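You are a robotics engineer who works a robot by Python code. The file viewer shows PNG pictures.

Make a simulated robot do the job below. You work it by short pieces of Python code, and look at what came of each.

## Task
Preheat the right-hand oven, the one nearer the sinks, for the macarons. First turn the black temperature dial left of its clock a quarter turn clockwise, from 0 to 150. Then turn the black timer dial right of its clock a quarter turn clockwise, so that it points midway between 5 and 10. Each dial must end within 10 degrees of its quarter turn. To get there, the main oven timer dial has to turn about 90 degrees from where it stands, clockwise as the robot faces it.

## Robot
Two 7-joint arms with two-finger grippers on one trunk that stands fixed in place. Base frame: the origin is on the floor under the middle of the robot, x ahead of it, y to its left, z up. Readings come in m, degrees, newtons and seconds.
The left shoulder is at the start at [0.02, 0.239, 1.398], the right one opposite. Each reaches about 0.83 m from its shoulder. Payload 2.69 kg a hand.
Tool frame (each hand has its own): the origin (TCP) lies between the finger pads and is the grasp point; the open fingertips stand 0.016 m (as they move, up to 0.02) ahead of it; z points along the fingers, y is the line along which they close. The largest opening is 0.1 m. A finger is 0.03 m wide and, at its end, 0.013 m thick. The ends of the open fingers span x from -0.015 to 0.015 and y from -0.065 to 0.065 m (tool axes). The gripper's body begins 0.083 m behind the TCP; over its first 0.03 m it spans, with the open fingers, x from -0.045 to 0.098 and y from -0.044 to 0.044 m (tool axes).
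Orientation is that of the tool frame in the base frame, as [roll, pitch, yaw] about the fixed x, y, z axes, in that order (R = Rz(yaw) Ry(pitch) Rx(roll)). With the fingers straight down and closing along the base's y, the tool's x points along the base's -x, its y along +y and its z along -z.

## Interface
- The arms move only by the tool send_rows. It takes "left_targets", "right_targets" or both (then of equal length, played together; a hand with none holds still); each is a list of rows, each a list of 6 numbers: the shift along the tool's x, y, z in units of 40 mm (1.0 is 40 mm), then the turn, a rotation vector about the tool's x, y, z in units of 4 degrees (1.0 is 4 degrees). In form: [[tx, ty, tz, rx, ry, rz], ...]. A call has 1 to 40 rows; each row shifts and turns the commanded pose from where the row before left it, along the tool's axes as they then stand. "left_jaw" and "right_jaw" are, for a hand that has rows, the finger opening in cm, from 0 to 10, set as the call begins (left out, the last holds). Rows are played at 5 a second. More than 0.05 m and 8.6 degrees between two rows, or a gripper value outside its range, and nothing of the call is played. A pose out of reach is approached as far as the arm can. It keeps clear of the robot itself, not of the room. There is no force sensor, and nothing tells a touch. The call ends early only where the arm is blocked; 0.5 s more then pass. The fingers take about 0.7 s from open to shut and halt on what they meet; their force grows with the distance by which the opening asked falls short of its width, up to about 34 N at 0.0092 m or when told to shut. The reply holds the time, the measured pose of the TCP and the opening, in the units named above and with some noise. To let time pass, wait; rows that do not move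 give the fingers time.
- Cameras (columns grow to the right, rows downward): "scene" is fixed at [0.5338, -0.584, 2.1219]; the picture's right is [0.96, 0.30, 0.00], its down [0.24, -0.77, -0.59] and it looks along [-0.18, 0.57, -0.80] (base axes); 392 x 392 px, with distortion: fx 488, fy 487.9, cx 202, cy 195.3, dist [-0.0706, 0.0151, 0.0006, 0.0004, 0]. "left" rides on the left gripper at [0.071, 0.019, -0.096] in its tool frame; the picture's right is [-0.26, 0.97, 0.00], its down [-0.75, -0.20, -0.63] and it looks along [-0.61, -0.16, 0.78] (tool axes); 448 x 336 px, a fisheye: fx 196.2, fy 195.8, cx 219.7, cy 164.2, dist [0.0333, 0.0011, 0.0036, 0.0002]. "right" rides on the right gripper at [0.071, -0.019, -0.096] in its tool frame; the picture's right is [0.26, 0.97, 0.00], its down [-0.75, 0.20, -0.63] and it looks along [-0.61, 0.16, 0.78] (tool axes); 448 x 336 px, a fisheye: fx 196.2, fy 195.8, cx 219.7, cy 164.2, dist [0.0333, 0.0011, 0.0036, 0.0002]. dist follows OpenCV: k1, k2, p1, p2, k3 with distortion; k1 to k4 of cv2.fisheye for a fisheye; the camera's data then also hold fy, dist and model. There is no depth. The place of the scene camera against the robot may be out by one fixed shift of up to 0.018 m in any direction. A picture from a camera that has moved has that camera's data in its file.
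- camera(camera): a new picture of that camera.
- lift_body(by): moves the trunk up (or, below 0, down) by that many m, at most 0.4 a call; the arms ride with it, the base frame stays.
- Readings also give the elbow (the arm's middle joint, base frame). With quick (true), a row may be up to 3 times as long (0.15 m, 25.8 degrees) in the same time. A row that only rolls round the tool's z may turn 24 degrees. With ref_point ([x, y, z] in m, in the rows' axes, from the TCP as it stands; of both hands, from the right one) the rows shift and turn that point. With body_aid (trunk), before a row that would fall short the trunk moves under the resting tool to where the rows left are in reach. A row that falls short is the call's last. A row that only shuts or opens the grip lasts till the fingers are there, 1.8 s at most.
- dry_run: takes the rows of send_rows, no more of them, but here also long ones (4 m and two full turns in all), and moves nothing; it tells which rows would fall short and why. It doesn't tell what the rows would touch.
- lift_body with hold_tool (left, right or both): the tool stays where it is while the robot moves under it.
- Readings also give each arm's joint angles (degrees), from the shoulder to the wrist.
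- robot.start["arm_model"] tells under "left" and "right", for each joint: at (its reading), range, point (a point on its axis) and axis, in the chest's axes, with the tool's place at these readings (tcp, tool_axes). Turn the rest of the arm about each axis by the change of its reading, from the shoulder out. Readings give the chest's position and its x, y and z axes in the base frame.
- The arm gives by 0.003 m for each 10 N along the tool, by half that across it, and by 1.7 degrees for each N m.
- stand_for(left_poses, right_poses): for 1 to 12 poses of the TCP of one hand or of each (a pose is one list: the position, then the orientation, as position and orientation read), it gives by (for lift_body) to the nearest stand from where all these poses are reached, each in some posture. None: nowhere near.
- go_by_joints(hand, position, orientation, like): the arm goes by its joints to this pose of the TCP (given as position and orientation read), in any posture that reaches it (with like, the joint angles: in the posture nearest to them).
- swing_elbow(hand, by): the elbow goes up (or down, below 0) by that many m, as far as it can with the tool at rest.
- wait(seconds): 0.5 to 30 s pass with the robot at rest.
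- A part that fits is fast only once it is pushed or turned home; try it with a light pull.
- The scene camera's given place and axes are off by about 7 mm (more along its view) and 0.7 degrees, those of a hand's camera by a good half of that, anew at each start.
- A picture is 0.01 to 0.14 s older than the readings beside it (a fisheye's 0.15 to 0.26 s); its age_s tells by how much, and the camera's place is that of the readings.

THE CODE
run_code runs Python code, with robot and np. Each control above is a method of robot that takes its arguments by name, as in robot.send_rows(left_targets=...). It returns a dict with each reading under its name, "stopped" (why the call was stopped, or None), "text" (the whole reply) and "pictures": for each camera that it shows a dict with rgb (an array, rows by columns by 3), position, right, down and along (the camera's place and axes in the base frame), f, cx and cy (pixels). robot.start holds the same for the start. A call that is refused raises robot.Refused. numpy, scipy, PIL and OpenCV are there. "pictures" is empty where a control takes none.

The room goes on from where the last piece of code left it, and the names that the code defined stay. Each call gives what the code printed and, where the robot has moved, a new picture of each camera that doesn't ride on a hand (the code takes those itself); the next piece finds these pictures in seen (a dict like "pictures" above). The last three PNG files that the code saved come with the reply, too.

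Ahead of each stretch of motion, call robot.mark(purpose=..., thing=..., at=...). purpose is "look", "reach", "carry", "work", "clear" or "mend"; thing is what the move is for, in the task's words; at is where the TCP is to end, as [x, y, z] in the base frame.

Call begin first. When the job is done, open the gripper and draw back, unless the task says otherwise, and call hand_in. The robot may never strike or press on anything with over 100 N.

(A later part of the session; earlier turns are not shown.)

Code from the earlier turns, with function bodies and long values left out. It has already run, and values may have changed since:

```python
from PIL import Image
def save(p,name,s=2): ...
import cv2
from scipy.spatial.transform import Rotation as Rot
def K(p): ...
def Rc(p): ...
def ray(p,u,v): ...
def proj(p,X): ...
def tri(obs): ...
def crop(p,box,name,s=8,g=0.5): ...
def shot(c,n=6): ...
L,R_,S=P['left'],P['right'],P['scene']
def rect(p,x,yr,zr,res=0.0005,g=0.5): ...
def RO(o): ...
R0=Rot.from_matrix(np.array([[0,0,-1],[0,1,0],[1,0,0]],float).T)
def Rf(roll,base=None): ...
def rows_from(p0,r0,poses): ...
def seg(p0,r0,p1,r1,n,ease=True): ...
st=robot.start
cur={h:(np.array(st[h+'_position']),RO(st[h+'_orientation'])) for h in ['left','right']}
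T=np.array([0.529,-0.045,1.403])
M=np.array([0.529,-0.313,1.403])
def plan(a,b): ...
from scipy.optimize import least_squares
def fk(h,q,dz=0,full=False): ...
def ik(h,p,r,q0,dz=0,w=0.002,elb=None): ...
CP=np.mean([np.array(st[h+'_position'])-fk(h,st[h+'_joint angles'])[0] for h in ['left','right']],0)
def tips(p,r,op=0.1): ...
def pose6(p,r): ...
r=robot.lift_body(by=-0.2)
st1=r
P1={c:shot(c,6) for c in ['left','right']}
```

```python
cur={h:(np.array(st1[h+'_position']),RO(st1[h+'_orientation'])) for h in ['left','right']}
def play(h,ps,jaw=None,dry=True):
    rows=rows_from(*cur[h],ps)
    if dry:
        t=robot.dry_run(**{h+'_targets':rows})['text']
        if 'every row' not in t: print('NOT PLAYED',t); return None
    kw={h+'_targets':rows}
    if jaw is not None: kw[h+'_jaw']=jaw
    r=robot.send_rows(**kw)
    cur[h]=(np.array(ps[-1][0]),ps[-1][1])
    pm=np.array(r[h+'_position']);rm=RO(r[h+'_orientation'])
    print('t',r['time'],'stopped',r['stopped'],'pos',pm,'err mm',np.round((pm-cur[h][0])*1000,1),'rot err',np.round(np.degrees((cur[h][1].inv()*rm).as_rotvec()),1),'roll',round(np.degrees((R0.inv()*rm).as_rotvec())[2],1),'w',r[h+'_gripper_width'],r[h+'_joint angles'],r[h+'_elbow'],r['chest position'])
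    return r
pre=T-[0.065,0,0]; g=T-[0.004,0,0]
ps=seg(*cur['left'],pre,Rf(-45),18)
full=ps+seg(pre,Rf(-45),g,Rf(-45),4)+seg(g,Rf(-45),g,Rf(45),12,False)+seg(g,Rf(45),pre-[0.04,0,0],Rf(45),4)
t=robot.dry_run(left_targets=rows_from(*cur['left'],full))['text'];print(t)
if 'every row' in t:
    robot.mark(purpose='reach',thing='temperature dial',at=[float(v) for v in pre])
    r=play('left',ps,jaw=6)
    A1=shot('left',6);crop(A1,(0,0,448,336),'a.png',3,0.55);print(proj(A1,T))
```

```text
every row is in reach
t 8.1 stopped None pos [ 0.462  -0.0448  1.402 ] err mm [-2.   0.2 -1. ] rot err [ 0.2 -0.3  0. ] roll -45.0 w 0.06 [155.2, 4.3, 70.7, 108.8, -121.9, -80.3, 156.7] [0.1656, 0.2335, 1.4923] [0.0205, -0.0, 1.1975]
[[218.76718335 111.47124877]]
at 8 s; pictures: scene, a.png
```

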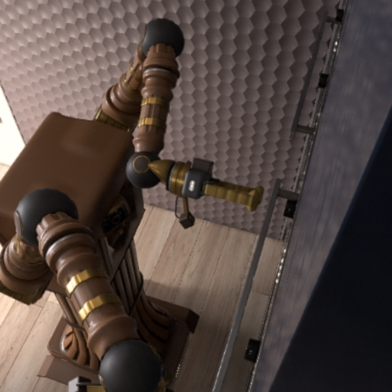

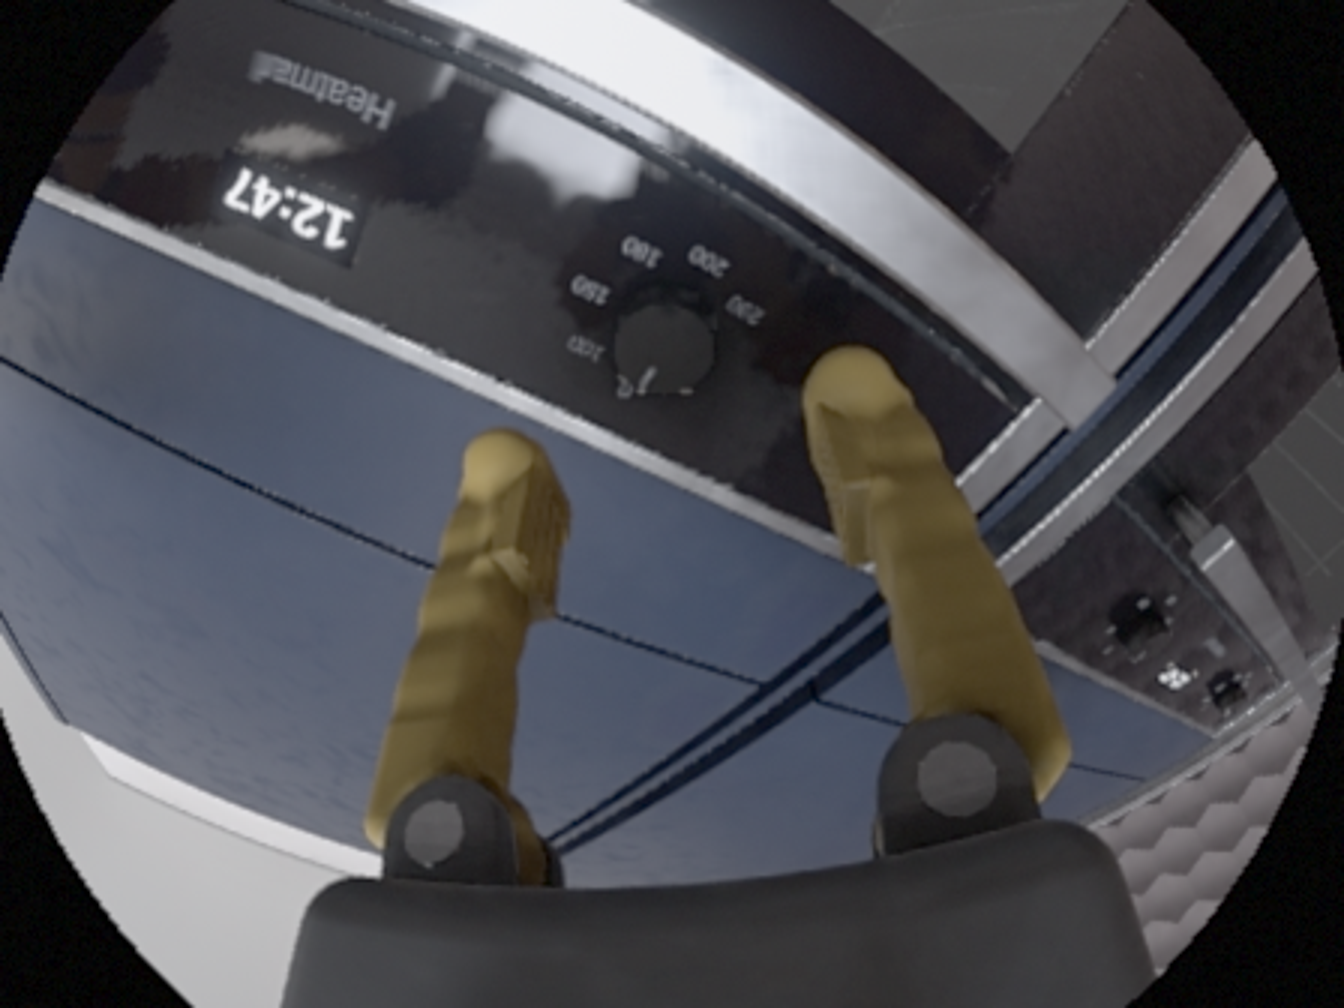

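```python
A1=shot('left',10)
print({k:v for k,v in A1.items() if k!='rgb'})
a=rect(A1,0.548,(0.015,-0.105),(1.463,1.343),0.0002);b=rect(A1,0.529,(0.015,-0.105),(1.463,1.343),0.0002)
Image.fromarray(np.hstack([a,b])).save('a.png')
crop(A1,(180,70,270,145),'b.png',12,0.5)
ims=[rect(p,0.548,(0.2,-0.5),(1.47,1.34),0.0005) for p in [A1,L,R_,P1['left'],P1['right']]]
Image.fromarray(np.vstack(ims)).save('c.png')
```

```text
{'position': array([ 0.3651, -0.0808,  1.3392]), 'right': array([-1.000e-04,  8.666e-01, -4.992e-01]), 'down': array([-0.6353,  0.3854,  0.6691]), 'along': array([0.7722, 0.3172, 0.5505]), 'f': 196.2, 'cx': 219.7, 'cy': 164.2, 'fy': 195.8, 'dist': array([0.0333, 0.0011, 0.0036, 0.0002]), 'model': 'fisheye', 'age_s': 0.209}
at 8 s; pictures: a.png, b.png, c.png
```

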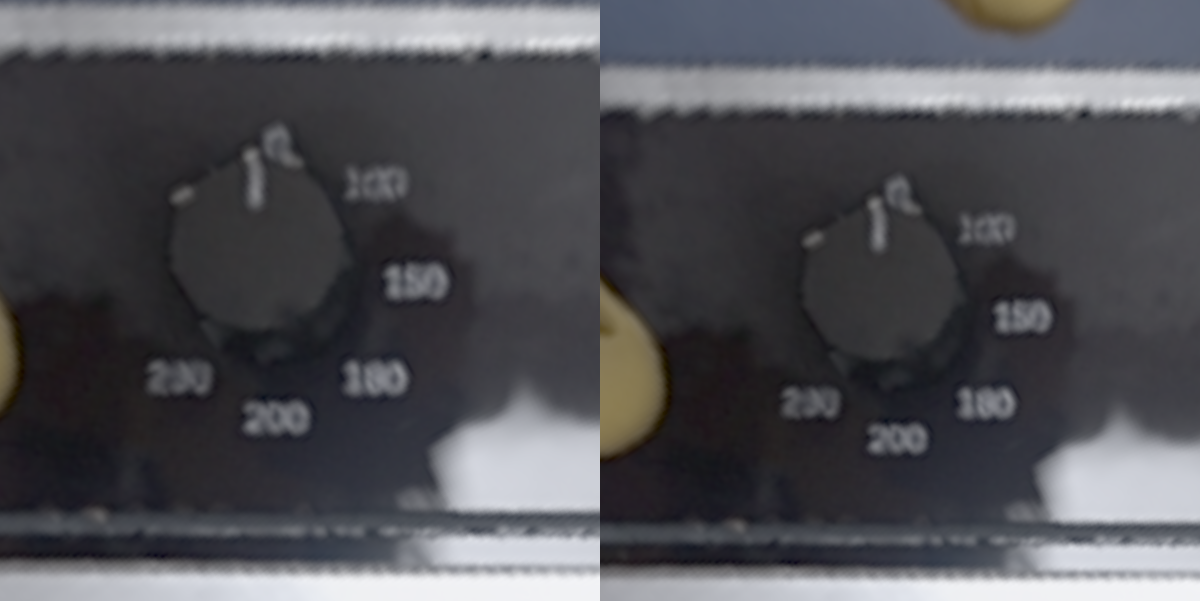

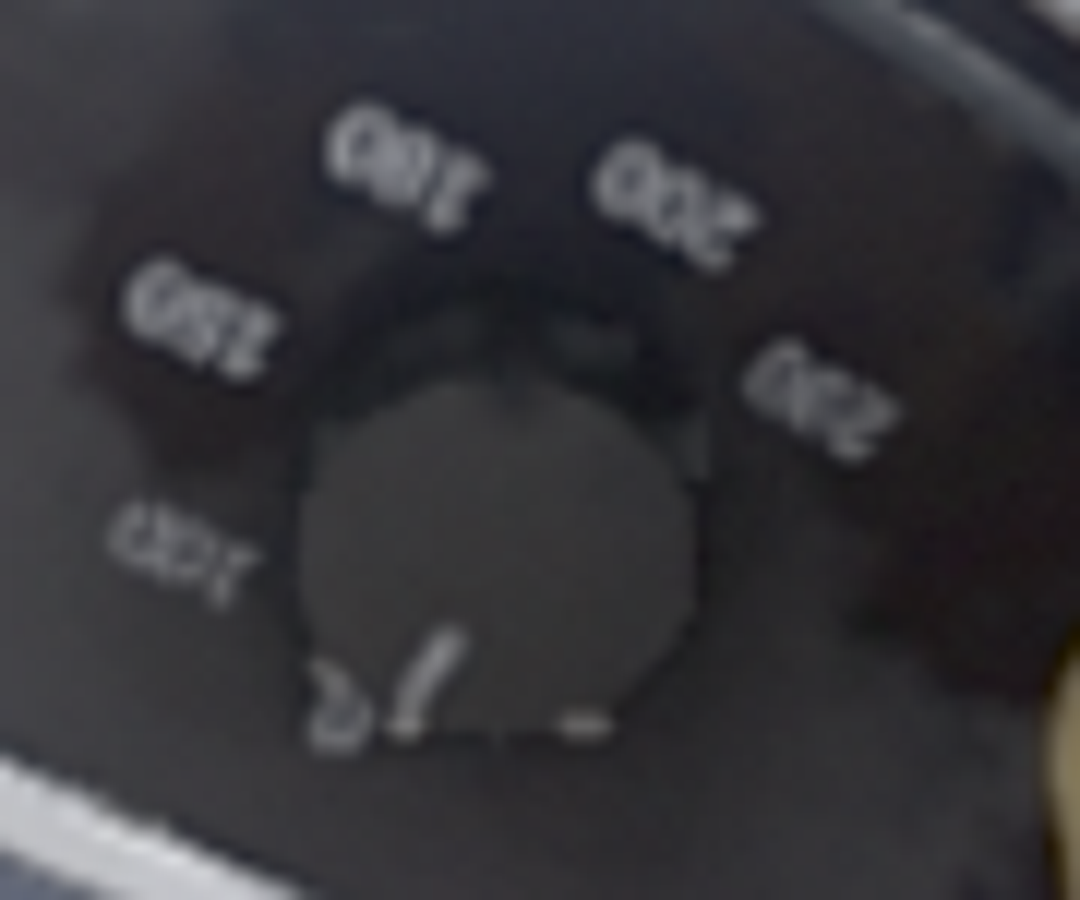

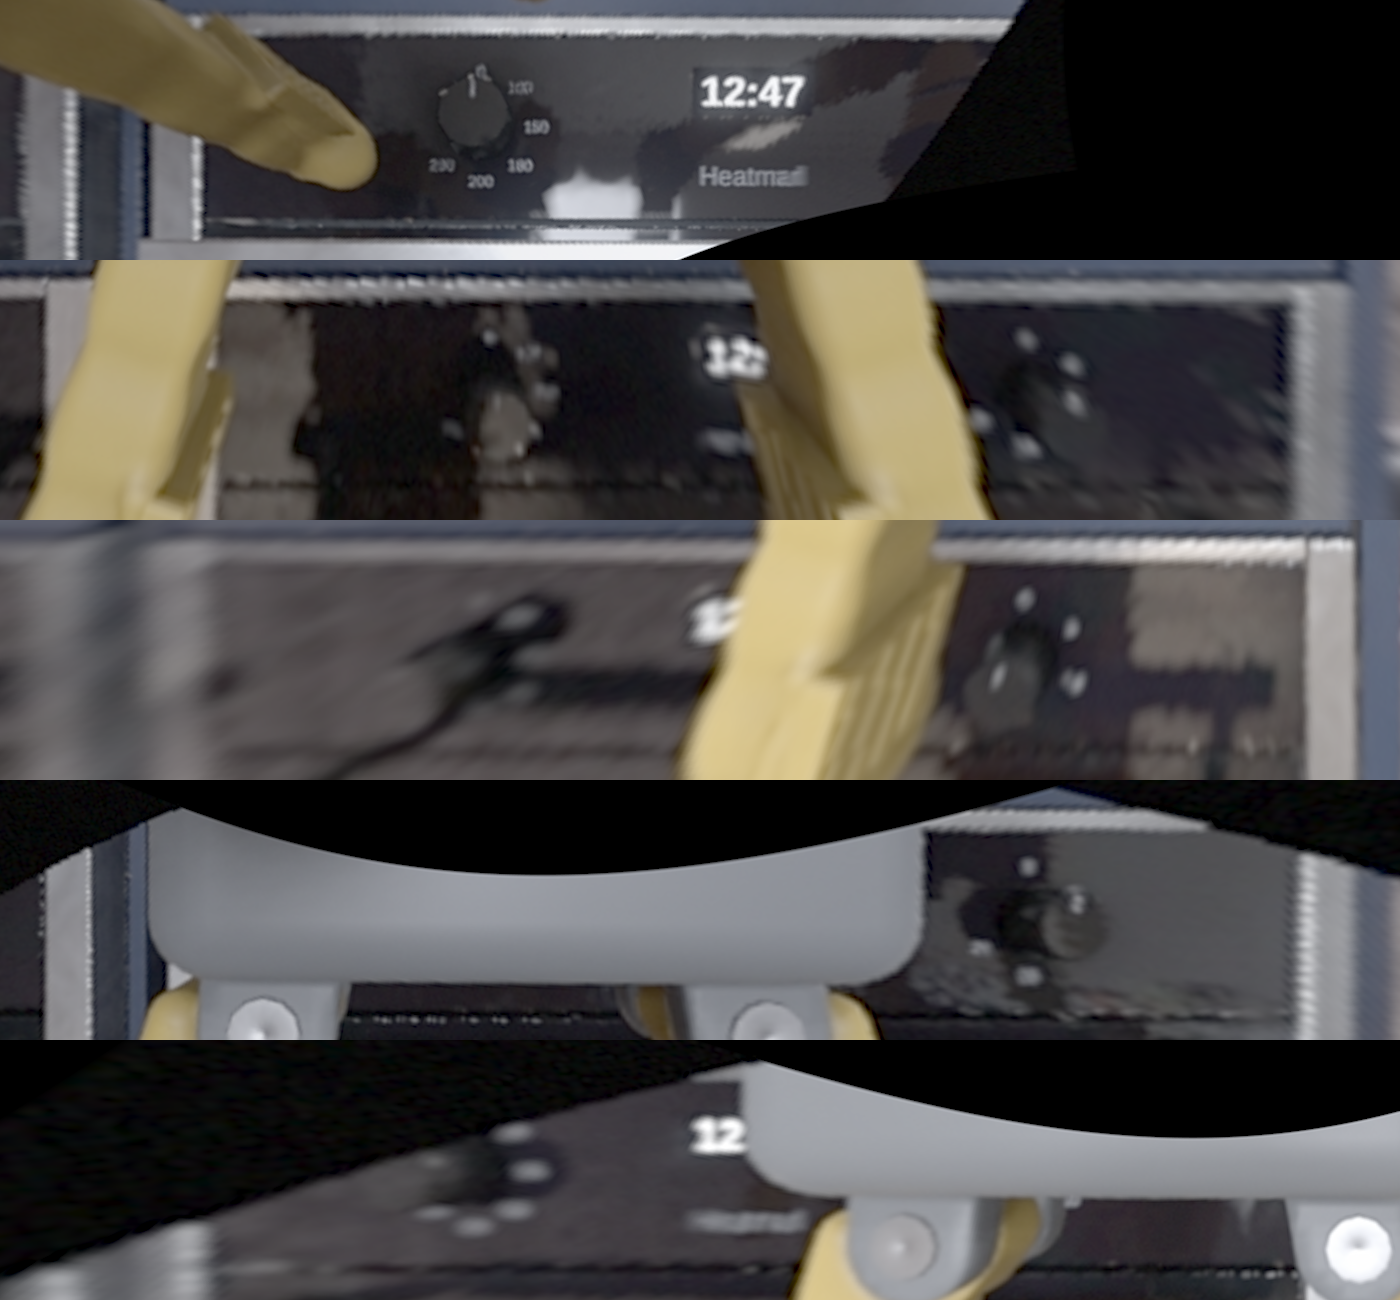

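```python
def grid(p,box,s=6,g=0.6):
    a=(np.clip(p['rgb']/255,0,1)**g*255).astype(np.uint8)
    im=np.array(Image.fromarray(a).crop(box).resize(((box[2]-box[0])*s,(box[3]-box[1])*s),Image.BICUBIC))
    return im
box=(100,100,380,310)
Image.fromarray(grid(P1['left'],box,5)).save('a.png')
Image.fromarray(grid(P1['right'],(80,100,360,310),5)).save('b.png')
Image.fromarray(grid(A1,box,5)).save('c.png')
```

```text
at 8 s; pictures: a.png, b.png, c.png
```

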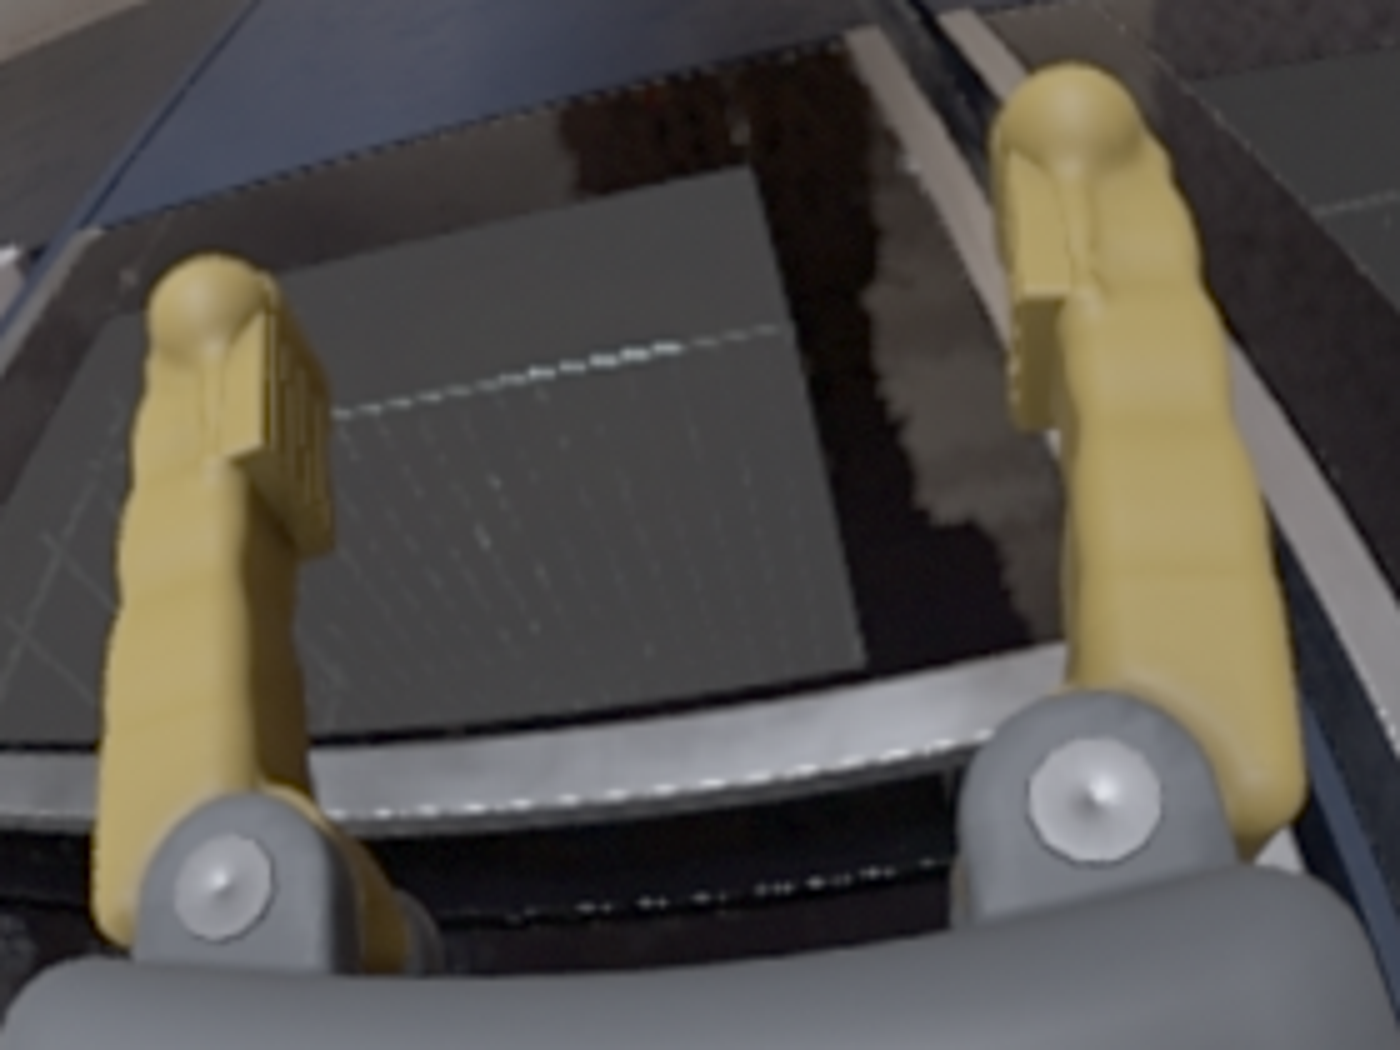

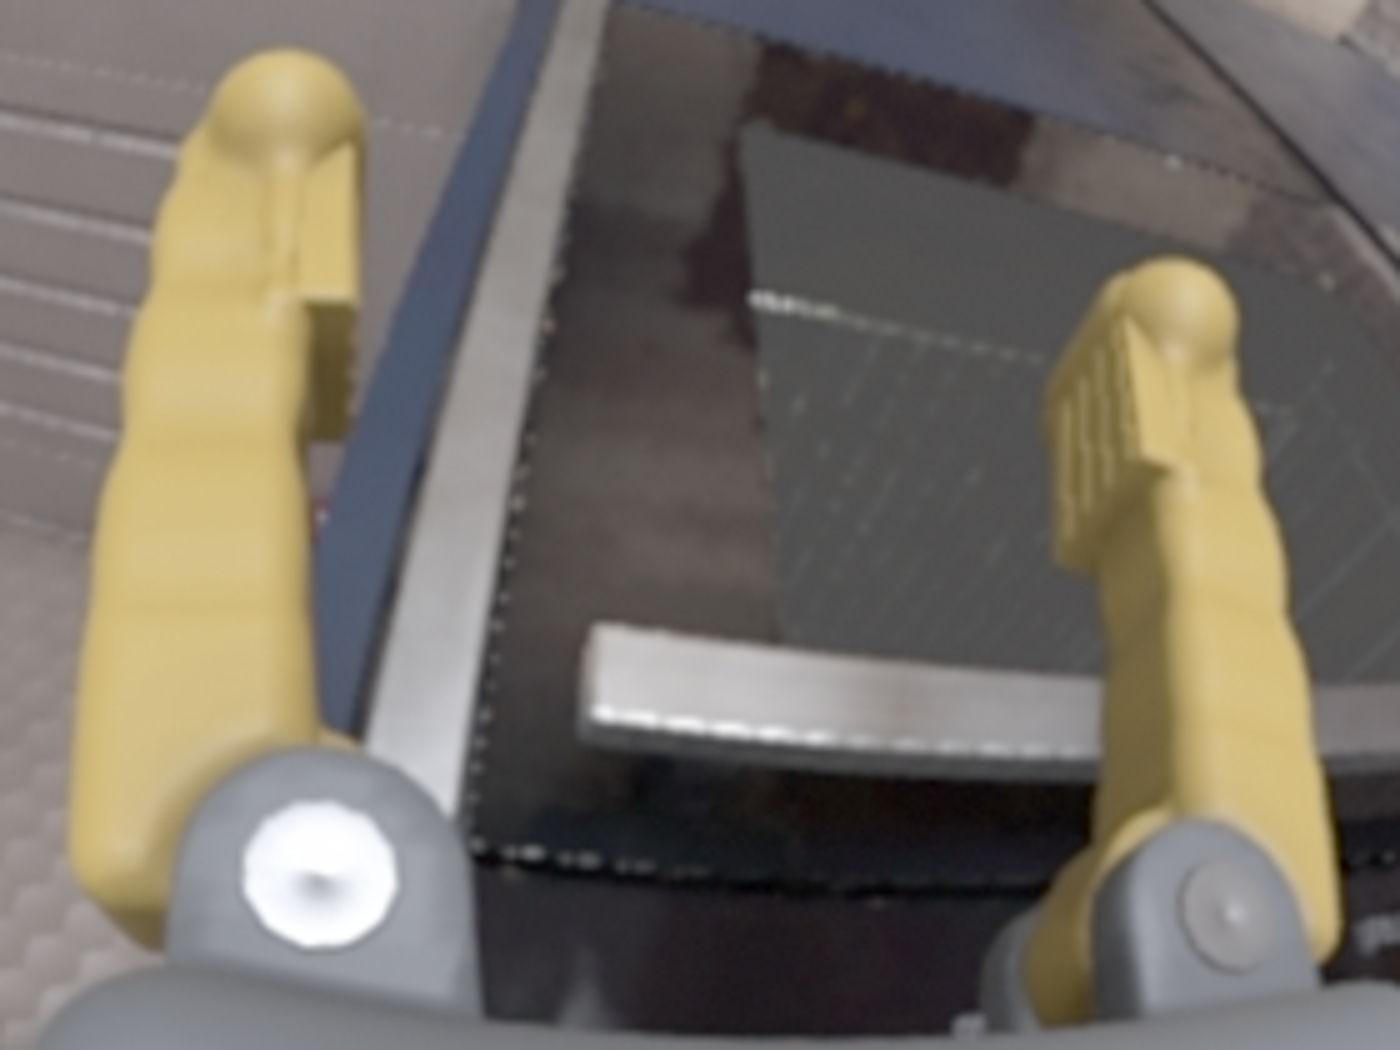

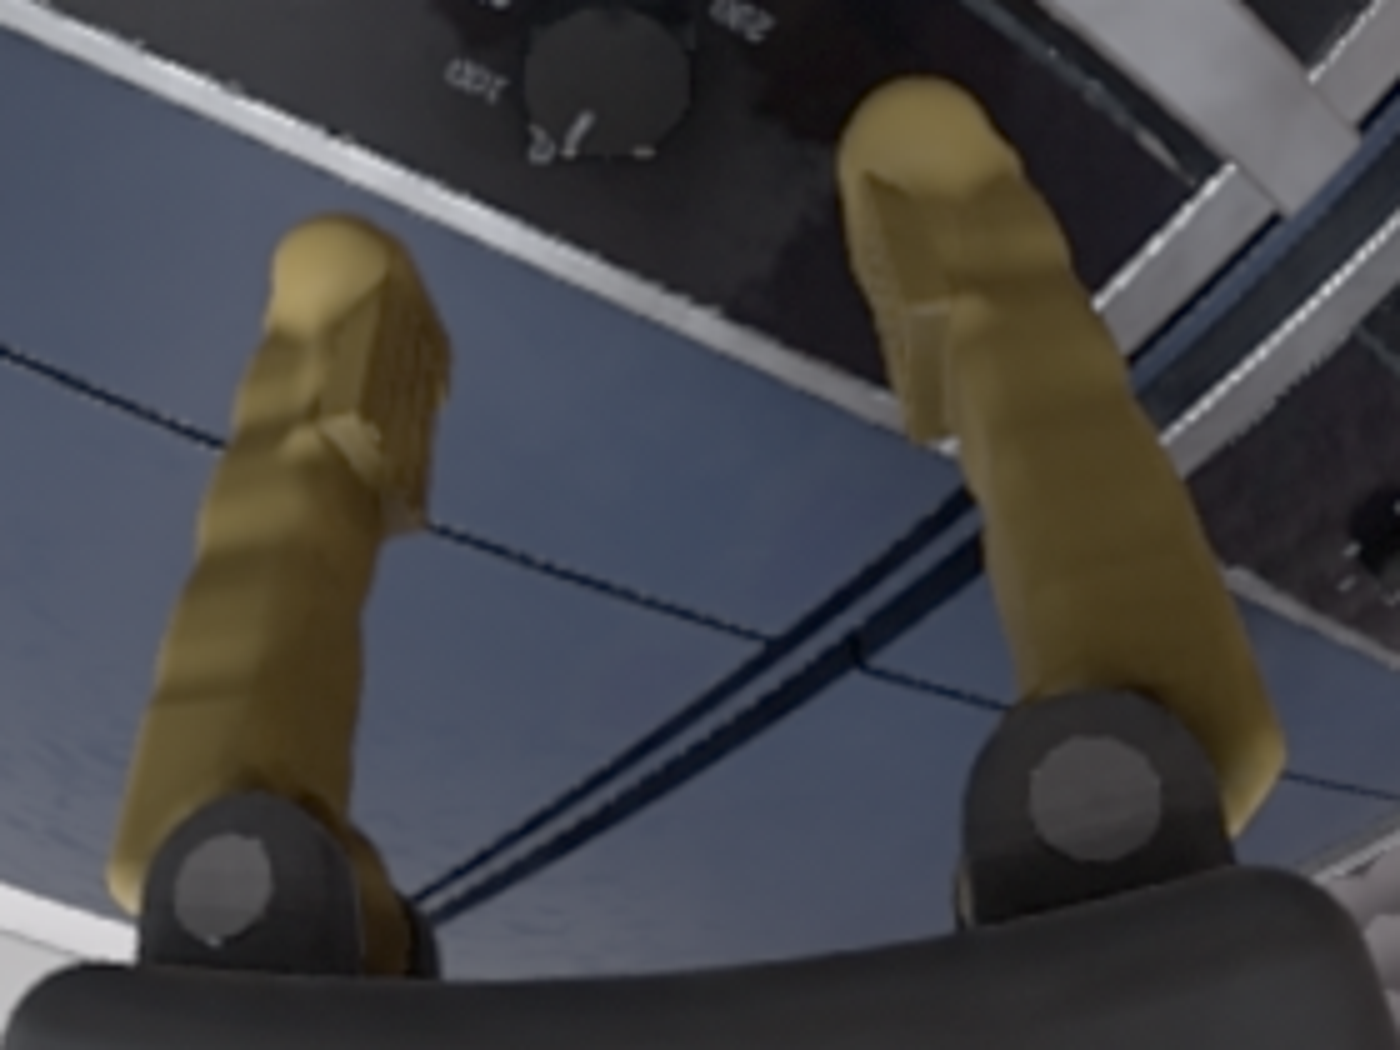

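```python
def adj(p,d):
    q=dict(p);Rm=Rc(p);q['position']=np.array(p['position'])+Rm@d[:3]
    Rn=Rm@Rot.from_rotvec(d[3:]).as_matrix();q['right'],q['down'],q['along']=Rn.T
    return q
def toolcam(p,pos,ori):
    r=RO(ori).inv();q=dict(p);q['position']=r.apply(np.array(p['position'])-pos)
    for k in ['right','down','along']: q[k]=r.apply(p[k])
    return q
TC={h:toolcam(P1[h],st1[h+'_position'],st1[h+'_orientation']) for h in ['left','right']}
print({h:np.round(TC[h]['position'],4) for h in TC})
def c5(o,u,v): return np.array([o[0]+u/5-.5,o[1]+v/5-.5])
G=[] # hand, name, sx, sy, uv
for h,o,j,d in [('left',(100,100),'10',{-1:[(205,308),(266,447),(333,548),(267,310),(224,887)],1:[(1071,120),(1015,294),(1015,428),(1008,150),(1095,799)]}),
              ('right',(80,100),'10',{-1:[(286,112),(357,303),(345,438),(357,140),(320,874)],1:[(1178,313),(1143,462),(1060,566),(1127,318),(1229,915)]}),
              ('left',(100,100),'6',{-1:[(330,268),(358,415),(425,528),(388,280)],1:[(915,137),(908,308),(915,442),(865,172)]})]:
    for sy,l in d.items():
        for (nm,sx),uv in zip([('ball'+j,1),('rear'+j,1),('rear'+j,-1),('front'+j,1),('disc',1)],l): G.append((h,nm,sx,sy,c5(o,*uv)))
gn=sorted(set(g[1] for g in G))
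g0={'ball10':[.01,.057,.01],'ball6':[.01,.037,.012],'rear10':[.012,.047,-.015],'rear6':[.012,.032,-.015],'front10':[.012,.05,.012],'front6':[.012,.03,.012],'disc':[.02,.03,-.07]}
views={'A1':('left',A1),'L':('left',L),'R':('right',R_),'L1':('left',P1['left']),'R1':('right',P1['right'])}
raw={'A1':(0,dict(t100=(520,88),t150=(537,127),t180=(520,166),t200=(481,182),t230=(442,165),c1=(709,92),c2=(730,92),t0=(481.5,73))),
 'L':(1,dict(t0=(490,337),t100=(531,352),t150=(545,393),t230=(452,429),c1=(714,358),c2=(738,358),m0=(1026,339),m5=(1072,364),m15=(1026,446),m20=(982,420))),
 'R':(2,dict(m0=(1025,597),m5=(1072,628),m10=(1073,683))),
 'L1':(3,dict(m0=(1029,866),m15=(1028,974),m20=(981,947))),
 'R1':(4,dict(t100=(513,1133),t150=(530,1170),t180=(515,1210),t200=(474,1226),t230=(434,1213),c1=(703,1135),c2=(730,1135)))}
O=[]
for v,(i,d) in raw.items():
    for n,(c,rw) in d.items():
        O.append((v,n,proj(views[v][1],[0.548,0.2-0.0005*c,1.47-0.0005*(rw-260*i)])[0]))
def solve(O,G,views,extra=None):
    names=sorted(set(o[1] for o in O)); gn=sorted(set(g[1] for g in G))
    x0=np.r_[np.zeros(12),0.548,0,np.concatenate([g0[n] for n in gn]),np.concatenate([[-0.05 if n[0]=='t' else -0.17 if n[0]=='c' else -0.31,1.4] for n in names])]
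    def un(x):
        d={'left':x[:6],'right':x[6:12]};gp={n:x[14+3*i:17+3*i] for i,n in enumerate(gn)};k=14+3*len(gn)
        pt={n:np.array([x[12]+x[13]*(x[k+2*i]+0.18),x[k+2*i],x[k+2*i+1]]) for i,n in enumerate(names)}
        return d,gp,pt
    def f(x):
        d,gp,pt=un(x);res=[]
        for h in d: res+=list(d[h][:3]/0.0025)+list(d[h][3:]/np.radians(0.3))
        res.append(x[13]/0.05)
        tc={h:adj(TC[h],d[h]) for h in d};vv={v:adj(p,d[h]) for v,(h,p) in views.items()}
        for h,n,sx,sy,uv in G: res+=list((proj(tc[h],gp[n]*[sx,sy,1])[0]-uv)/0.7)
        for v,n,uv in O: res+=list((proj(vv[v],pt[n])[0]-uv)/0.5)
        return np.array(res)
    s=least_squares(f,x0,x_scale=0.001)
    cov=np.linalg.inv(s.jac.T@s.jac)
    d,gp,pt=un(s.x)
    print('rms',np.sqrt(np.mean(s.fun**2)),'max',np.abs(s.fun).max(),'plane',s.x[12:14],'sd',np.sqrt(np.diag(cov))[12:14])
    for h in d: print(h,np.round(d[h][:3]*1000,1),np.round(np.degrees(d[h][3:]),2))
    for n in gp: print(n,np.round(gp[n],4))
    for n in pt: print(n,np.round(pt[n],4))
    return d,gp,pt,s
D,GP,PT,s=solve(O,G,views)
print(np.round(s.fun,1))
```

```text
{'left': array([ 0.0738,  0.0198, -0.0955]), 'right': array([ 0.0716, -0.0198, -0.0954])}
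rms 0.6705741248282837 max 2.84267114553226 plane [ 0.54384989 -0.00155222] sd [0.00057149 0.00357361]
left [-5.2 -1.5 -7.1] [ 0.4   0.01 -0.15]
right [-5.6 -4.6 -1.9] [ 0.03 -0.12  0.1 ]
ball10 [0.0123 0.0633 0.0114]
ball6 [0.0139 0.0415 0.0121]
disc [ 0.0119  0.0338 -0.0752]
front10 [0.0111 0.0531 0.0092]
front6 [0.0094 0.0343 0.0128]
rear10 [ 0.0102  0.0449 -0.0195]
rear6 [ 0.0108  0.0322 -0.0177]
c1 [ 0.5438 -0.1624  1.4208]
c2 [ 0.5438 -0.1736  1.421 ]
m0 [ 0.5441 -0.3203  1.4301]
m10 [ 0.5441 -0.3443  1.388 ]
m15 [ 0.5441 -0.3207  1.3752]
m20 [ 0.544  -0.2973  1.3888]
m5 [ 0.5441 -0.3442  1.4163]
t0 [ 0.5436 -0.0489  1.4301]
t100 [ 0.5437 -0.0684  1.4225]
t150 [ 0.5437 -0.0766  1.4031]
t180 [ 0.5437 -0.0682  1.3836]
t200 [ 0.5436 -0.0487  1.3756]
t230 [ 0.5436 -0.0293  1.3837]
[-2.1 -0.6 -2.8  1.3  0.  -0.5 -2.2 -1.8 -0.8  0.1 -0.4  0.3 -0.   0.5
  0.4 -0.6 -0.1  0.4  0.3 -1.   0.3  0.  -0.1 -0.3  0.3  1.5  1.3  0.3
 -0.1 -0.6  0.1  0.4 -0.8 -0.3 -0.6 -0.7  0.1  1.5  0.9 -0.3  0.5  0.3
  0.5  0.3  0.  -0.4 -1.5 -0.1 -1.4 -0.5 -0.9 -0.2  0.3 -0.1 -0.2 -0.5
  0.3 -0.5  0.3 -0.1 -0.6  0.   0.2 -0.7 -0.2 -0.2 -0.2  0.1  0.6 -0.6
 -0.3  0.   0.1 -0.1 -0.  -0.   0.1  0.2 -0.5  0.5 -0.  -0.6 -0.3 -0.2
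  0.5 -0.2 -0.9  1.2 -1.1  0.1  0.5  0.1 -0.4 -0.1  0.3  0.8  0.3  0.1
 -0.   0.2 -0.8  0.3 -0.2  0.8 -0.1  0.  -0.7 -0.3  0.7 -0.  -0.  -0.2
  0.6 -0.3  0.1 -0.7  0.1 -0.1  0.8 -0.4 -0.3  0.2 -0.2 -0.1 -0.2  0.4
  1.3 -0.9  0.3  0.7 -0.1]
at 8 s; pictures: none, as the robot has not moved
```

```python
r=robot.camera(camera='left');print(r['text'])
def gettc(h,n=12):
    l=[]
    for i in range(n):
        r=robot.camera(camera=h)
        if h+'_position' not in r: return None
        l.append(toolcam(r['pictures'][h],r[h+'_position'],r[h+'_orientation']))
    q=dict(l[0])
    for k in ['position','right','down','along']: q[k]=np.mean([a[k] for a in l],0)
    print(np.std([a['position'] for a in l],0))
    return q
for h in ['left','right']:
    q=gettc(h)
    if q: print({k:np.round(q[k],4) for k in ['position','right','down','along']})
for h,p in [('left',L),('right',R_)]:
    q=toolcam(p,st[h+'_position'],st[h+'_orientation']);print({k:np.round(q[k],4) for k in ['position','right','down','along']})
for h in TC: print({k:np.round(TC[h][k],4) for k in ['position','right','down','along']}, P1[h]['position'])
```

```text
taken
{'position': array([ 0.0718,  0.0179, -0.0974]), 'right': array([-2.541e-01,  9.671e-01,  9.000e-04]), 'down': array([-0.7519, -0.197 , -0.629 ]), 'along': array([-0.6082, -0.1606,  0.7774])}
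{'position': array([ 0.0715, -0.0205, -0.0964]), 'right': array([2.556e-01, 9.668e-01, 5.000e-04]), 'down': array([-0.751 ,  0.1988, -0.6297]), 'along': array([-0.6089,  0.1606,  0.7768])}
{'position': array([ 0.0738,  0.0198, -0.0955]), 'right': array([-0.256 ,  0.9667, -0.0012]), 'down': array([-0.751 , -0.1996, -0.6294]), 'along': array([-0.6087, -0.1603,  0.7771])} [0.2916 0.0043 1.4331]
{'position': array([ 0.0716, -0.0198, -0.0954]), 'right': array([ 0.259 ,  0.9659, -0.0019]), 'down': array([-0.7509,  0.2002, -0.6294]), 'along': array([-0.6075,  0.1644,  0.7771])} [ 0.3369 -0.4543  1.4291]
at 8 s; pictures: none, as the robot has not moved
```

```python
for h,sg in [('left',1),('right',-1)]:
    ri=np.array([-sg*0.2557,0.9668,0]);ri/=np.linalg.norm(ri)
    al=np.array([-0.6084,-sg*0.1609,0.7771]);al-=ri*(ri@al);al/=np.linalg.norm(al)
    TC[h].update(position=np.array([0.071,sg*0.019,-0.096]),right=ri,along=al,down=np.cross(al,ri))
def tcp_from(p,h):
    Rt=Rc(p)@Rc(TC[h]).T
    return np.array(p['position'])-Rt@TC[h]['position'],Rot.from_matrix(Rt)
for v,(h,p) in views.items():
    a,b=tcp_from(p,h);print(v,np.round(a,4),np.round(b.as_euler('xyz',degrees=True),2))
D,GP,PT,s=solve(O,G,views)
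print(np.round(s.fun[:13],1))
D2,GP2,PT2,s2=solve(O,[],views)
print([robot.camera(camera='left')['pictures']['left']['position'] for i in range(4)])
```

```text
A1 [ 0.4605 -0.0439  1.4036] [-89.46  45.24 -89.39]
L [ 0.3636 -0.016   1.5385] [ 1.7984e+02 -4.0000e-02  1.7999e+02]
R [ 0.4082 -0.4357  1.5344] [1.7982e+02 3.0000e-02 1.7999e+02]
L1 [ 0.3624 -0.0144  1.3369] [ 1.7974e+02 -8.0000e-02  1.7988e+02]
R1 [ 0.4078 -0.4347  1.3332] [ 1.7969e+02 -2.0000e-02 -1.7990e+02]
rms 0.6415997868256468 max 2.939092081695865 plane [ 0.54427824 -0.00055536] sd [0.00057327 0.00356493]
left [-5.  -2.  -7.3] [ 0.31  0.05 -0.14]
right [-5.8 -3.1 -0.9] [ 0.11 -0.02  0.01]
ball10 [0.0119 0.0615 0.0076]
ball6 [0.0137 0.0401 0.0078]
disc [ 0.0118  0.0327 -0.0765]
front10 [0.0107 0.0516 0.0055]
front6 [0.0093 0.0331 0.0085]
rear10 [ 0.0099  0.0435 -0.0225]
rear6 [ 0.0105  0.0312 -0.0208]
c1 [ 0.5443 -0.1623  1.4207]
c2 [ 0.5443 -0.1736  1.4208]
m0 [ 0.5444 -0.3202  1.4304]
m10 [ 0.5444 -0.3441  1.3888]
m15 [ 0.5444 -0.3207  1.3752]
m20 [ 0.5443 -0.2974  1.3889]
m5 [ 0.5444 -0.3439  1.4167]
t0 [ 0.5442 -0.0485  1.43  ]
t100 [ 0.5442 -0.0682  1.4224]
t150 [ 0.5442 -0.0763  1.4029]
t180 [ 0.5442 -0.068   1.3834]
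t200 [ 0.5442 -0.0484  1.3754]
t230 [ 0.5442 -0.029   1.3835]
[-2.  -0.8 -2.9  1.   0.2 -0.5 -2.3 -1.3 -0.4  0.4 -0.1  0.  -0. ]
Traceback (most recent call last):
  File "code17", line 13, in <module>
    D2,GP2,PT2,s2=solve(O,[],views)
                  ~~~~~^^^^^^^^^^^^
  File "code15", line 33, in solve
    x0=np.r_[np.zeros(12),0.548,0,np.concatenate([g0[n] for n in gn]),np.concatenate([[-0.05 if n[0]=='t' else -0.17 if n[0]=='c' else -0.31,1.4] for n in names])]
                                  ~~~~~~~~~~~~~~^^^^^^^^^^^^^^^^^^^^^
ValueError: need at least one array to concatenate
at 8 s; pictures: none, as the robot has not moved
```

```python
def solve(O,G,views,verbose=True):
    names=sorted(set(o[1] for o in O)); gn=sorted(set(g[1] for g in G)); vn=list(views)
    x0=np.r_[np.zeros(12),0.548,0,np.concatenate([g0[n] for n in gn]),np.concatenate([[-0.05 if n[0]=='t' else -0.17 if n[0]=='c' else -0.31,1.4] for n in names]),np.zeros(6*len(vn))]
    k=14+3*len(gn);k2=k+2*len(names)
    def un(x):
        d={'left':x[:6],'right':x[6:12]};gp={n:x[14+3*i:17+3*i] for i,n in enumerate(gn)}
        pt={n:np.array([x[12]+x[13]*(x[k+2*i]+0.18),x[k+2*i],x[k+2*i+1]]) for i,n in enumerate(names)}
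        e={v:x[k2+6*i:k2+6*i+6] for i,v in enumerate(vn)}
        return d,gp,pt,e
    def f(x):
        d,gp,pt,e=un(x);res=[]
        for h in d: res+=list(d[h][:3]/[0.0035,0.0035,0.005])+list(d[h][3:]/np.radians(0.35))
        res.append(x[13]/0.05)
        for v in e: res+=list(e[v][:3]/0.0008)+list(e[v][3:]/np.radians(0.1))
        tc={h:adj(TC[h],d[h]) for h in d};vv={v:adj(p,d[h]+e[v]) for v,(h,p) in views.items()}
        for h,n,sx,sy,uv in G: res+=list((proj(tc[h],gp[n]*[sx,sy,1])[0]-uv)/0.6)
        for v,n,uv in O: res+=list((proj(vv[v],pt[n])[0]-uv)/0.4)
        return np.array(res)
    s=least_squares(f,x0,x_scale=0.001)
    sd=np.sqrt(np.diag(np.linalg.inv(s.jac.T@s.jac)))
    d,gp,pt,e=un(s.x)
    print('rms',np.sqrt(np.mean(s.fun**2)),'max',np.abs(s.fun).max(),'plane',s.x[12:14],'sd',sd[12:14])
    for i,h in enumerate(d): print(h,np.round(d[h][:3]*1000,1),np.round(np.degrees(d[h][3:]),2),'sd',np.round(sd[6*i:6*i+3]*1000,1))
    if verbose:
        for n in gp: print(n,np.round(gp[n],4))
        for i,n in enumerate(names): print(n,np.round(pt[n],4),np.round(sd[k+2*i:k+2*i+2]*1000,1))
    return d,gp,pt,e
D,GP,PT,E=solve(O,G,views)
A1c=adj(A1,D['left']+E['A1'])
def onplane(p,u,v,x):
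    d=ray(p,u,v);o=np.array(p['position']);return o+d*(x-o[0])/d[0]
# face rim points from the 12x crop
rim=[(300,520),(320,450),(400,390),(480,375),(600,385),(670,450),(697,540),(685,620),(600,720),(500,735),(410,735),(315,620)]
for x in [0.532,0.528,0.524,0.520]:
    X=np.array([onplane(A1c,180+u/12-.5,70+v/12-.5,x) for u,v in rim])
    c=least_squares(lambda c:np.hypot(X[:,1]-c[0],X[:,2]-c[1])-c[2],[-0.05,1.4,0.016]).x
    print(x,np.round(c,4),'mark',np.round(onplane(A1c,180+430/12-.5,70+675/12-.5,x),4))
Lc=adj(L,D['left']+E['L']);Rcc=adj(R_,D['right']+E['R'])
print('temp mark',tri([(A1c,180+428/12-.5,70+680/12-.5),(Lc,190+540/14-.5,160+490/14-.5)]))
print('timer mark', tri([(Lc,80+173/7-.5,150+443/7-.5),(Rcc,240+483/14-.5,160+372/14-.5)]))
```

```text
rms 0.5517370043932428 max 1.8379431609673702 plane [0.5441551  0.00055997] sd [0.00087976 0.00410388]
left [-4.8 -1.5 -7.3] [ 0.19 -0.06 -0.08] sd [0.4 1.1 1.2]
right [-5.9 -2.4 -0.9] [ 0.16  0.05 -0.09] sd [0.4 1.1 1.2]
ball10 [0.0118 0.061  0.0064]
ball6 [0.0137 0.0397 0.0063]
disc [ 0.0116  0.0325 -0.077 ]
front10 [0.0106 0.0512 0.0043]
front6 [0.0094 0.0328 0.007 ]
rear10 [ 0.0098  0.0432 -0.0234]
rear6 [ 0.0104  0.031  -0.0217]
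c1 [ 0.5442 -0.1626  1.4213] [0.9 1.1]
c2 [ 0.5442 -0.1738  1.4215] [0.9 1.1]
m0 [ 0.5441 -0.3203  1.4314] [1.1 1.4]
m10 [ 0.5441 -0.3442  1.3895] [1.4 1.9]
m15 [ 0.5441 -0.3204  1.3766] [1.5 1.5]
m20 [ 0.5441 -0.2972  1.3902] [1.3 1.5]
m5 [ 0.5441 -0.3439  1.4174] [1.2 1.5]
t0 [ 0.5442 -0.0486  1.4309] [0.8 1.2]
t100 [ 0.5442 -0.0682  1.4232] [0.8 1.2]
t150 [ 0.5442 -0.0764  1.4037] [0.8 1.1]
t180 [ 0.5442 -0.068   1.3842] [0.8 1.1]
t200 [ 0.5442 -0.0484  1.3762] [0.8 1.1]
t230 [ 0.5442 -0.0289  1.3843] [0.8 1.2]
0.532 [-0.047   1.4062  0.0164] mark [ 0.532  -0.0467  1.4179]
0.528 [-0.048   1.4046  0.0161] mark [ 0.528  -0.0476  1.416 ]
0.524 [-0.049   1.403   0.0157] mark [ 0.524  -0.0486  1.4141]
0.52 [-0.0499  1.4013  0.0153] mark [ 0.52   -0.0496  1.4122]
temp mark (array([ 0.5256723 , -0.04824054,  1.41540342]), [array([-0.2, -0. ]), array([ 0.1, -0.1])])
timer mark (array([ 0.52552724, -0.32086067,  1.41462416]), [array([-0. , -0.2]), array([-0. ,  0.3])])
at 8 s; pictures: none, as the robot has not moved
```

```python
pA,rA=tcp_from(adj(A1,E['A1']),'left');print(pA,np.degrees((Rf(-45).inv()*rA).as_rotvec()))
cur['left']=(pA,cur['left'][1])
gT=np.array([0.5212,-0.0485,1.4036])
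mid=np.array([0.49,gT[1],gT[2]])
ps=[(pA+(gT-pA)*np.array([a,b,b]),Rf(-45)) for a,b in [(0.15,0.3),(0.38,0.7),(0.62,1),(0.82,1),(0.94,1),(1,1)]]
robot.mark(purpose='reach',thing='temperature dial',at=[float(v) for v in gT])
r=play('left',ps,jaw=5)
A2=shot('left',8);A2c=adj(A2,D['left'])
print(tcp_from(A2,'left')[0])
crop(A2,(110,60,330,230),'a.png',6,0.55)
a=rect(A2c,0.5442,(0.0115,-0.1085),(1.4636,1.3436),0.0002);b=rect(A2c,0.5255,(0.0115,-0.1085),(1.4636,1.3436),0.0002)
for im in (a,b):
    cv2.drawMarker(im,(300,300),(255,0,0),cv2.MARKER_CROSS,20,1)
cv2.circle(b,(300,300),80,(0,255,0),1);cv2.circle(a,(300,300),137,(0,255,0),1)
Image.fromarray(np.hstack([a,b])).save('b.png')
```

```text
[ 0.4605147  -0.04434595  1.40362631] [ 0.12546963 -0.41781677  0.24657857]
t 10.6 stopped None pos [ 0.5224 -0.0472  1.4018] err mm [ 1.2  1.3 -1.8] rot err [ 0.1 -0.3  0. ] roll -45.0 w 0.0499 [147.5, 3.6, 68.9, 99.4, -128.3, -76.4, 151.9] [0.2011, 0.2298, 1.4689] [0.0206, 0.0001, 1.198]
[ 0.51910567 -0.04782624  1.40380449]
at 11 s; pictures: scene, a.png, b.png
```

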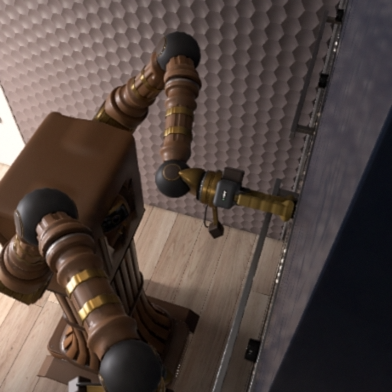

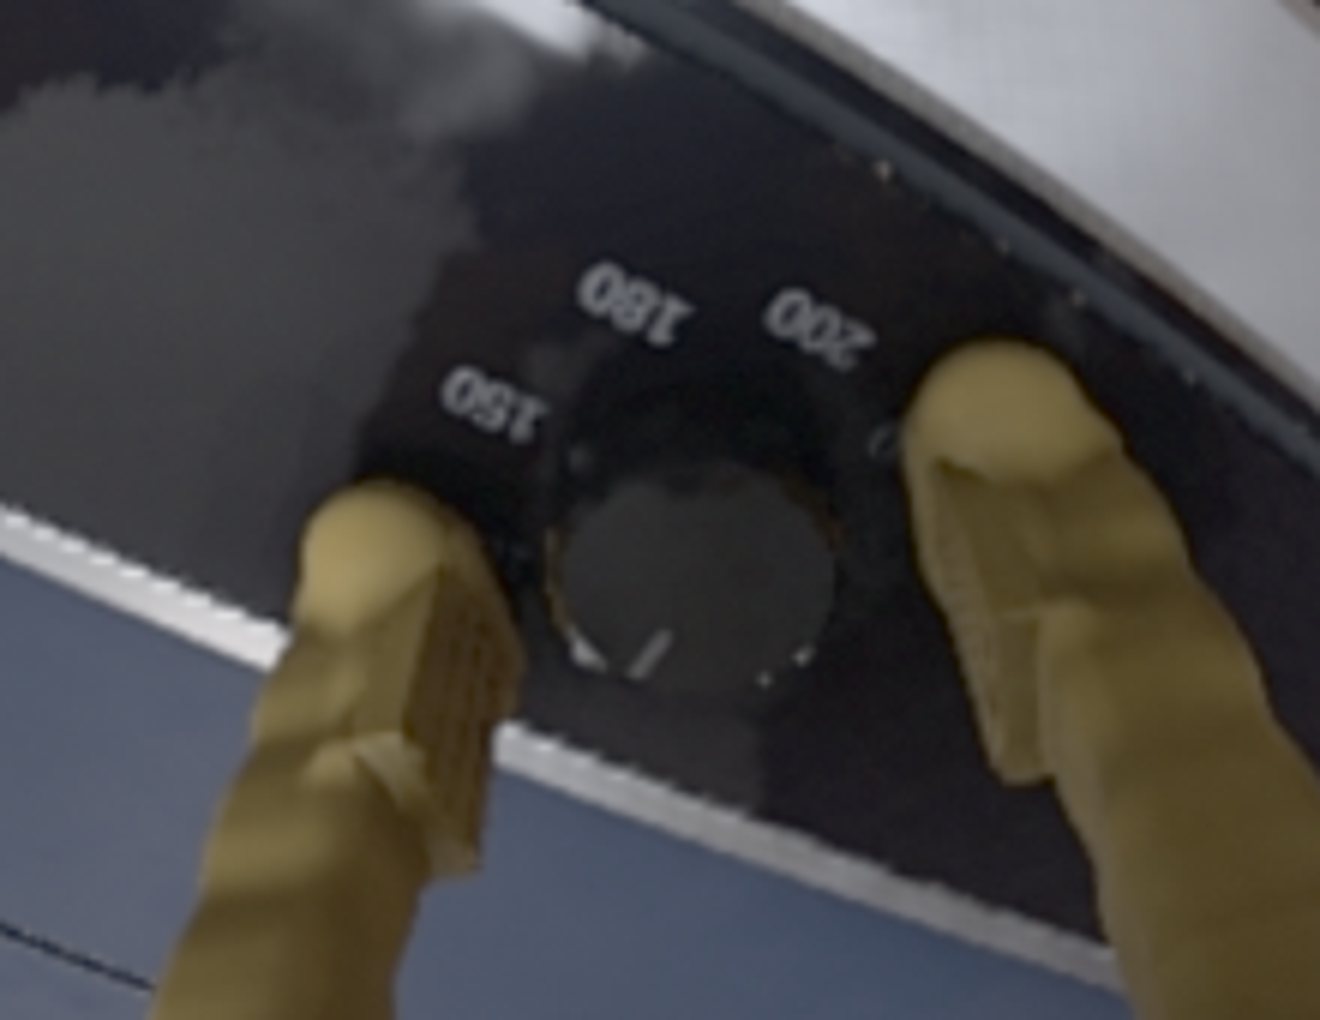

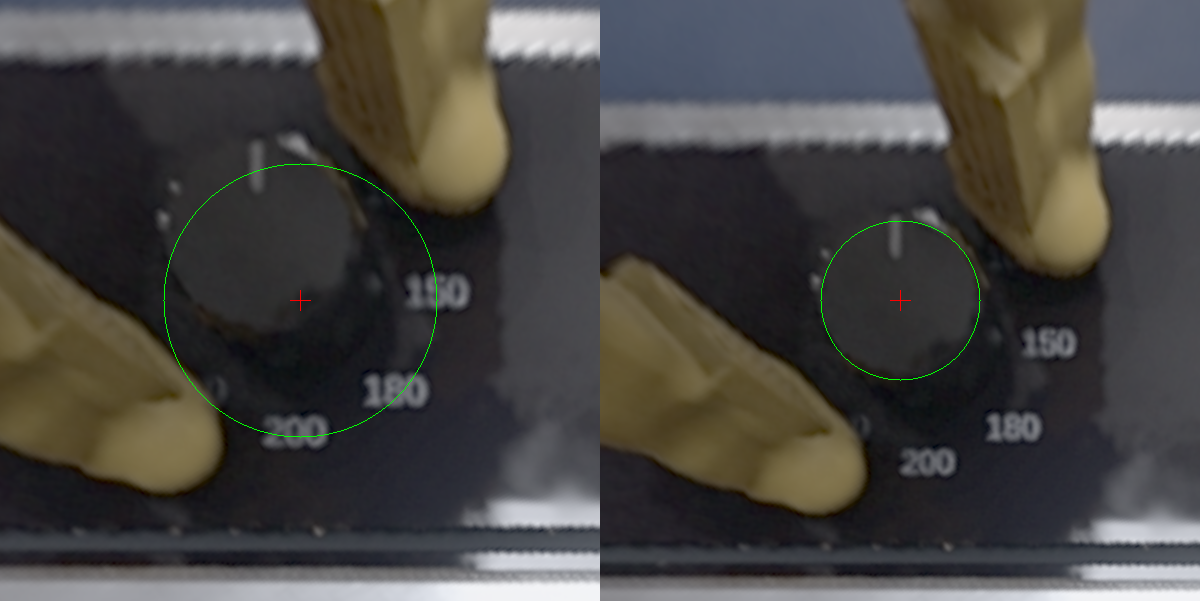

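```python
def view(p,h,C,name,xs=(0.5442,0.5255)):
    pc=adj(p,D[h]);ims=[]
    for x in xs:
        im=rect(pc,x,(C[1]+0.06,C[1]-0.06),(C[2]+0.06,C[2]-0.06),0.0002)
        cv2.drawMarker(im,(300,300),(255,0,0),cv2.MARKER_CROSS,14,1);ims.append(im)
    Image.fromarray(np.hstack(ims)).save(name)
robot.mark(purpose='work',thing='temperature dial',at=[float(v) for v in gT])
r=robot.send_rows(left_targets=[[0,0,0,0,0,0]],left_jaw=2.0);print(r['text'])
A3=shot('left',3);view(A3,'left',gT,'a.png')
if 0.026<r['left_gripper_width']<0.04:
    r=play('left',seg(gT,Rf(-45),gT,Rf(45),12))
    A4=shot('left',8);view(A4,'left',gT,'b.png');crop(A4,(110,60,330,230),'c.png',5,0.55)
```

```text
time: 11.4
left_position: [0.522, -0.0476, 1.4019]
left_orientation: [-89.6, 45.1, -89.6]
left_gripper_width: 0.0339
left_joint angles: [147.5, 3.5, 68.9, 99.4, -128.2, -76.4, 151.9]
left_elbow: [0.2011, 0.2298, 1.4689]
right_position: [0.4083, -0.4344, 1.3339]
right_orientation: [179.8, 0.0, 179.9]
right_gripper_width: 0.1001
right_joint angles: [159.0, -2.4, -45.4, 71.5, 17.3, -94.2, -41.4]
right_elbow: [0.1546, -0.2468, 1.4927]
left joints allow a turn about the tool's z of: [340.0, -50.0]
trunk travel left (down, up): [-0.425, 0.265]
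chest position: [0.0206, -0.0, 1.198]
chest axes: [[0.9999, 0.0, -0.0173], [0.0, 1.0, 0.0001], [0.0173, -0.0001, 0.9999]]
t 14.3 stopped None pos [ 0.5209 -0.048   1.4017] err mm [-0.3  0.5 -1.9] rot err [ 0.4 -0.1 -0.1] roll 44.9 w 0.0339 [159.2, -2.4, 56.7, 99.2, -119.5, -64.3, 70.0] [0.1491, 0.1984, 1.4926] [0.0206, -0.0, 1.1976]
at 14 s; pictures: scene, a.png, b.png, c.png
```

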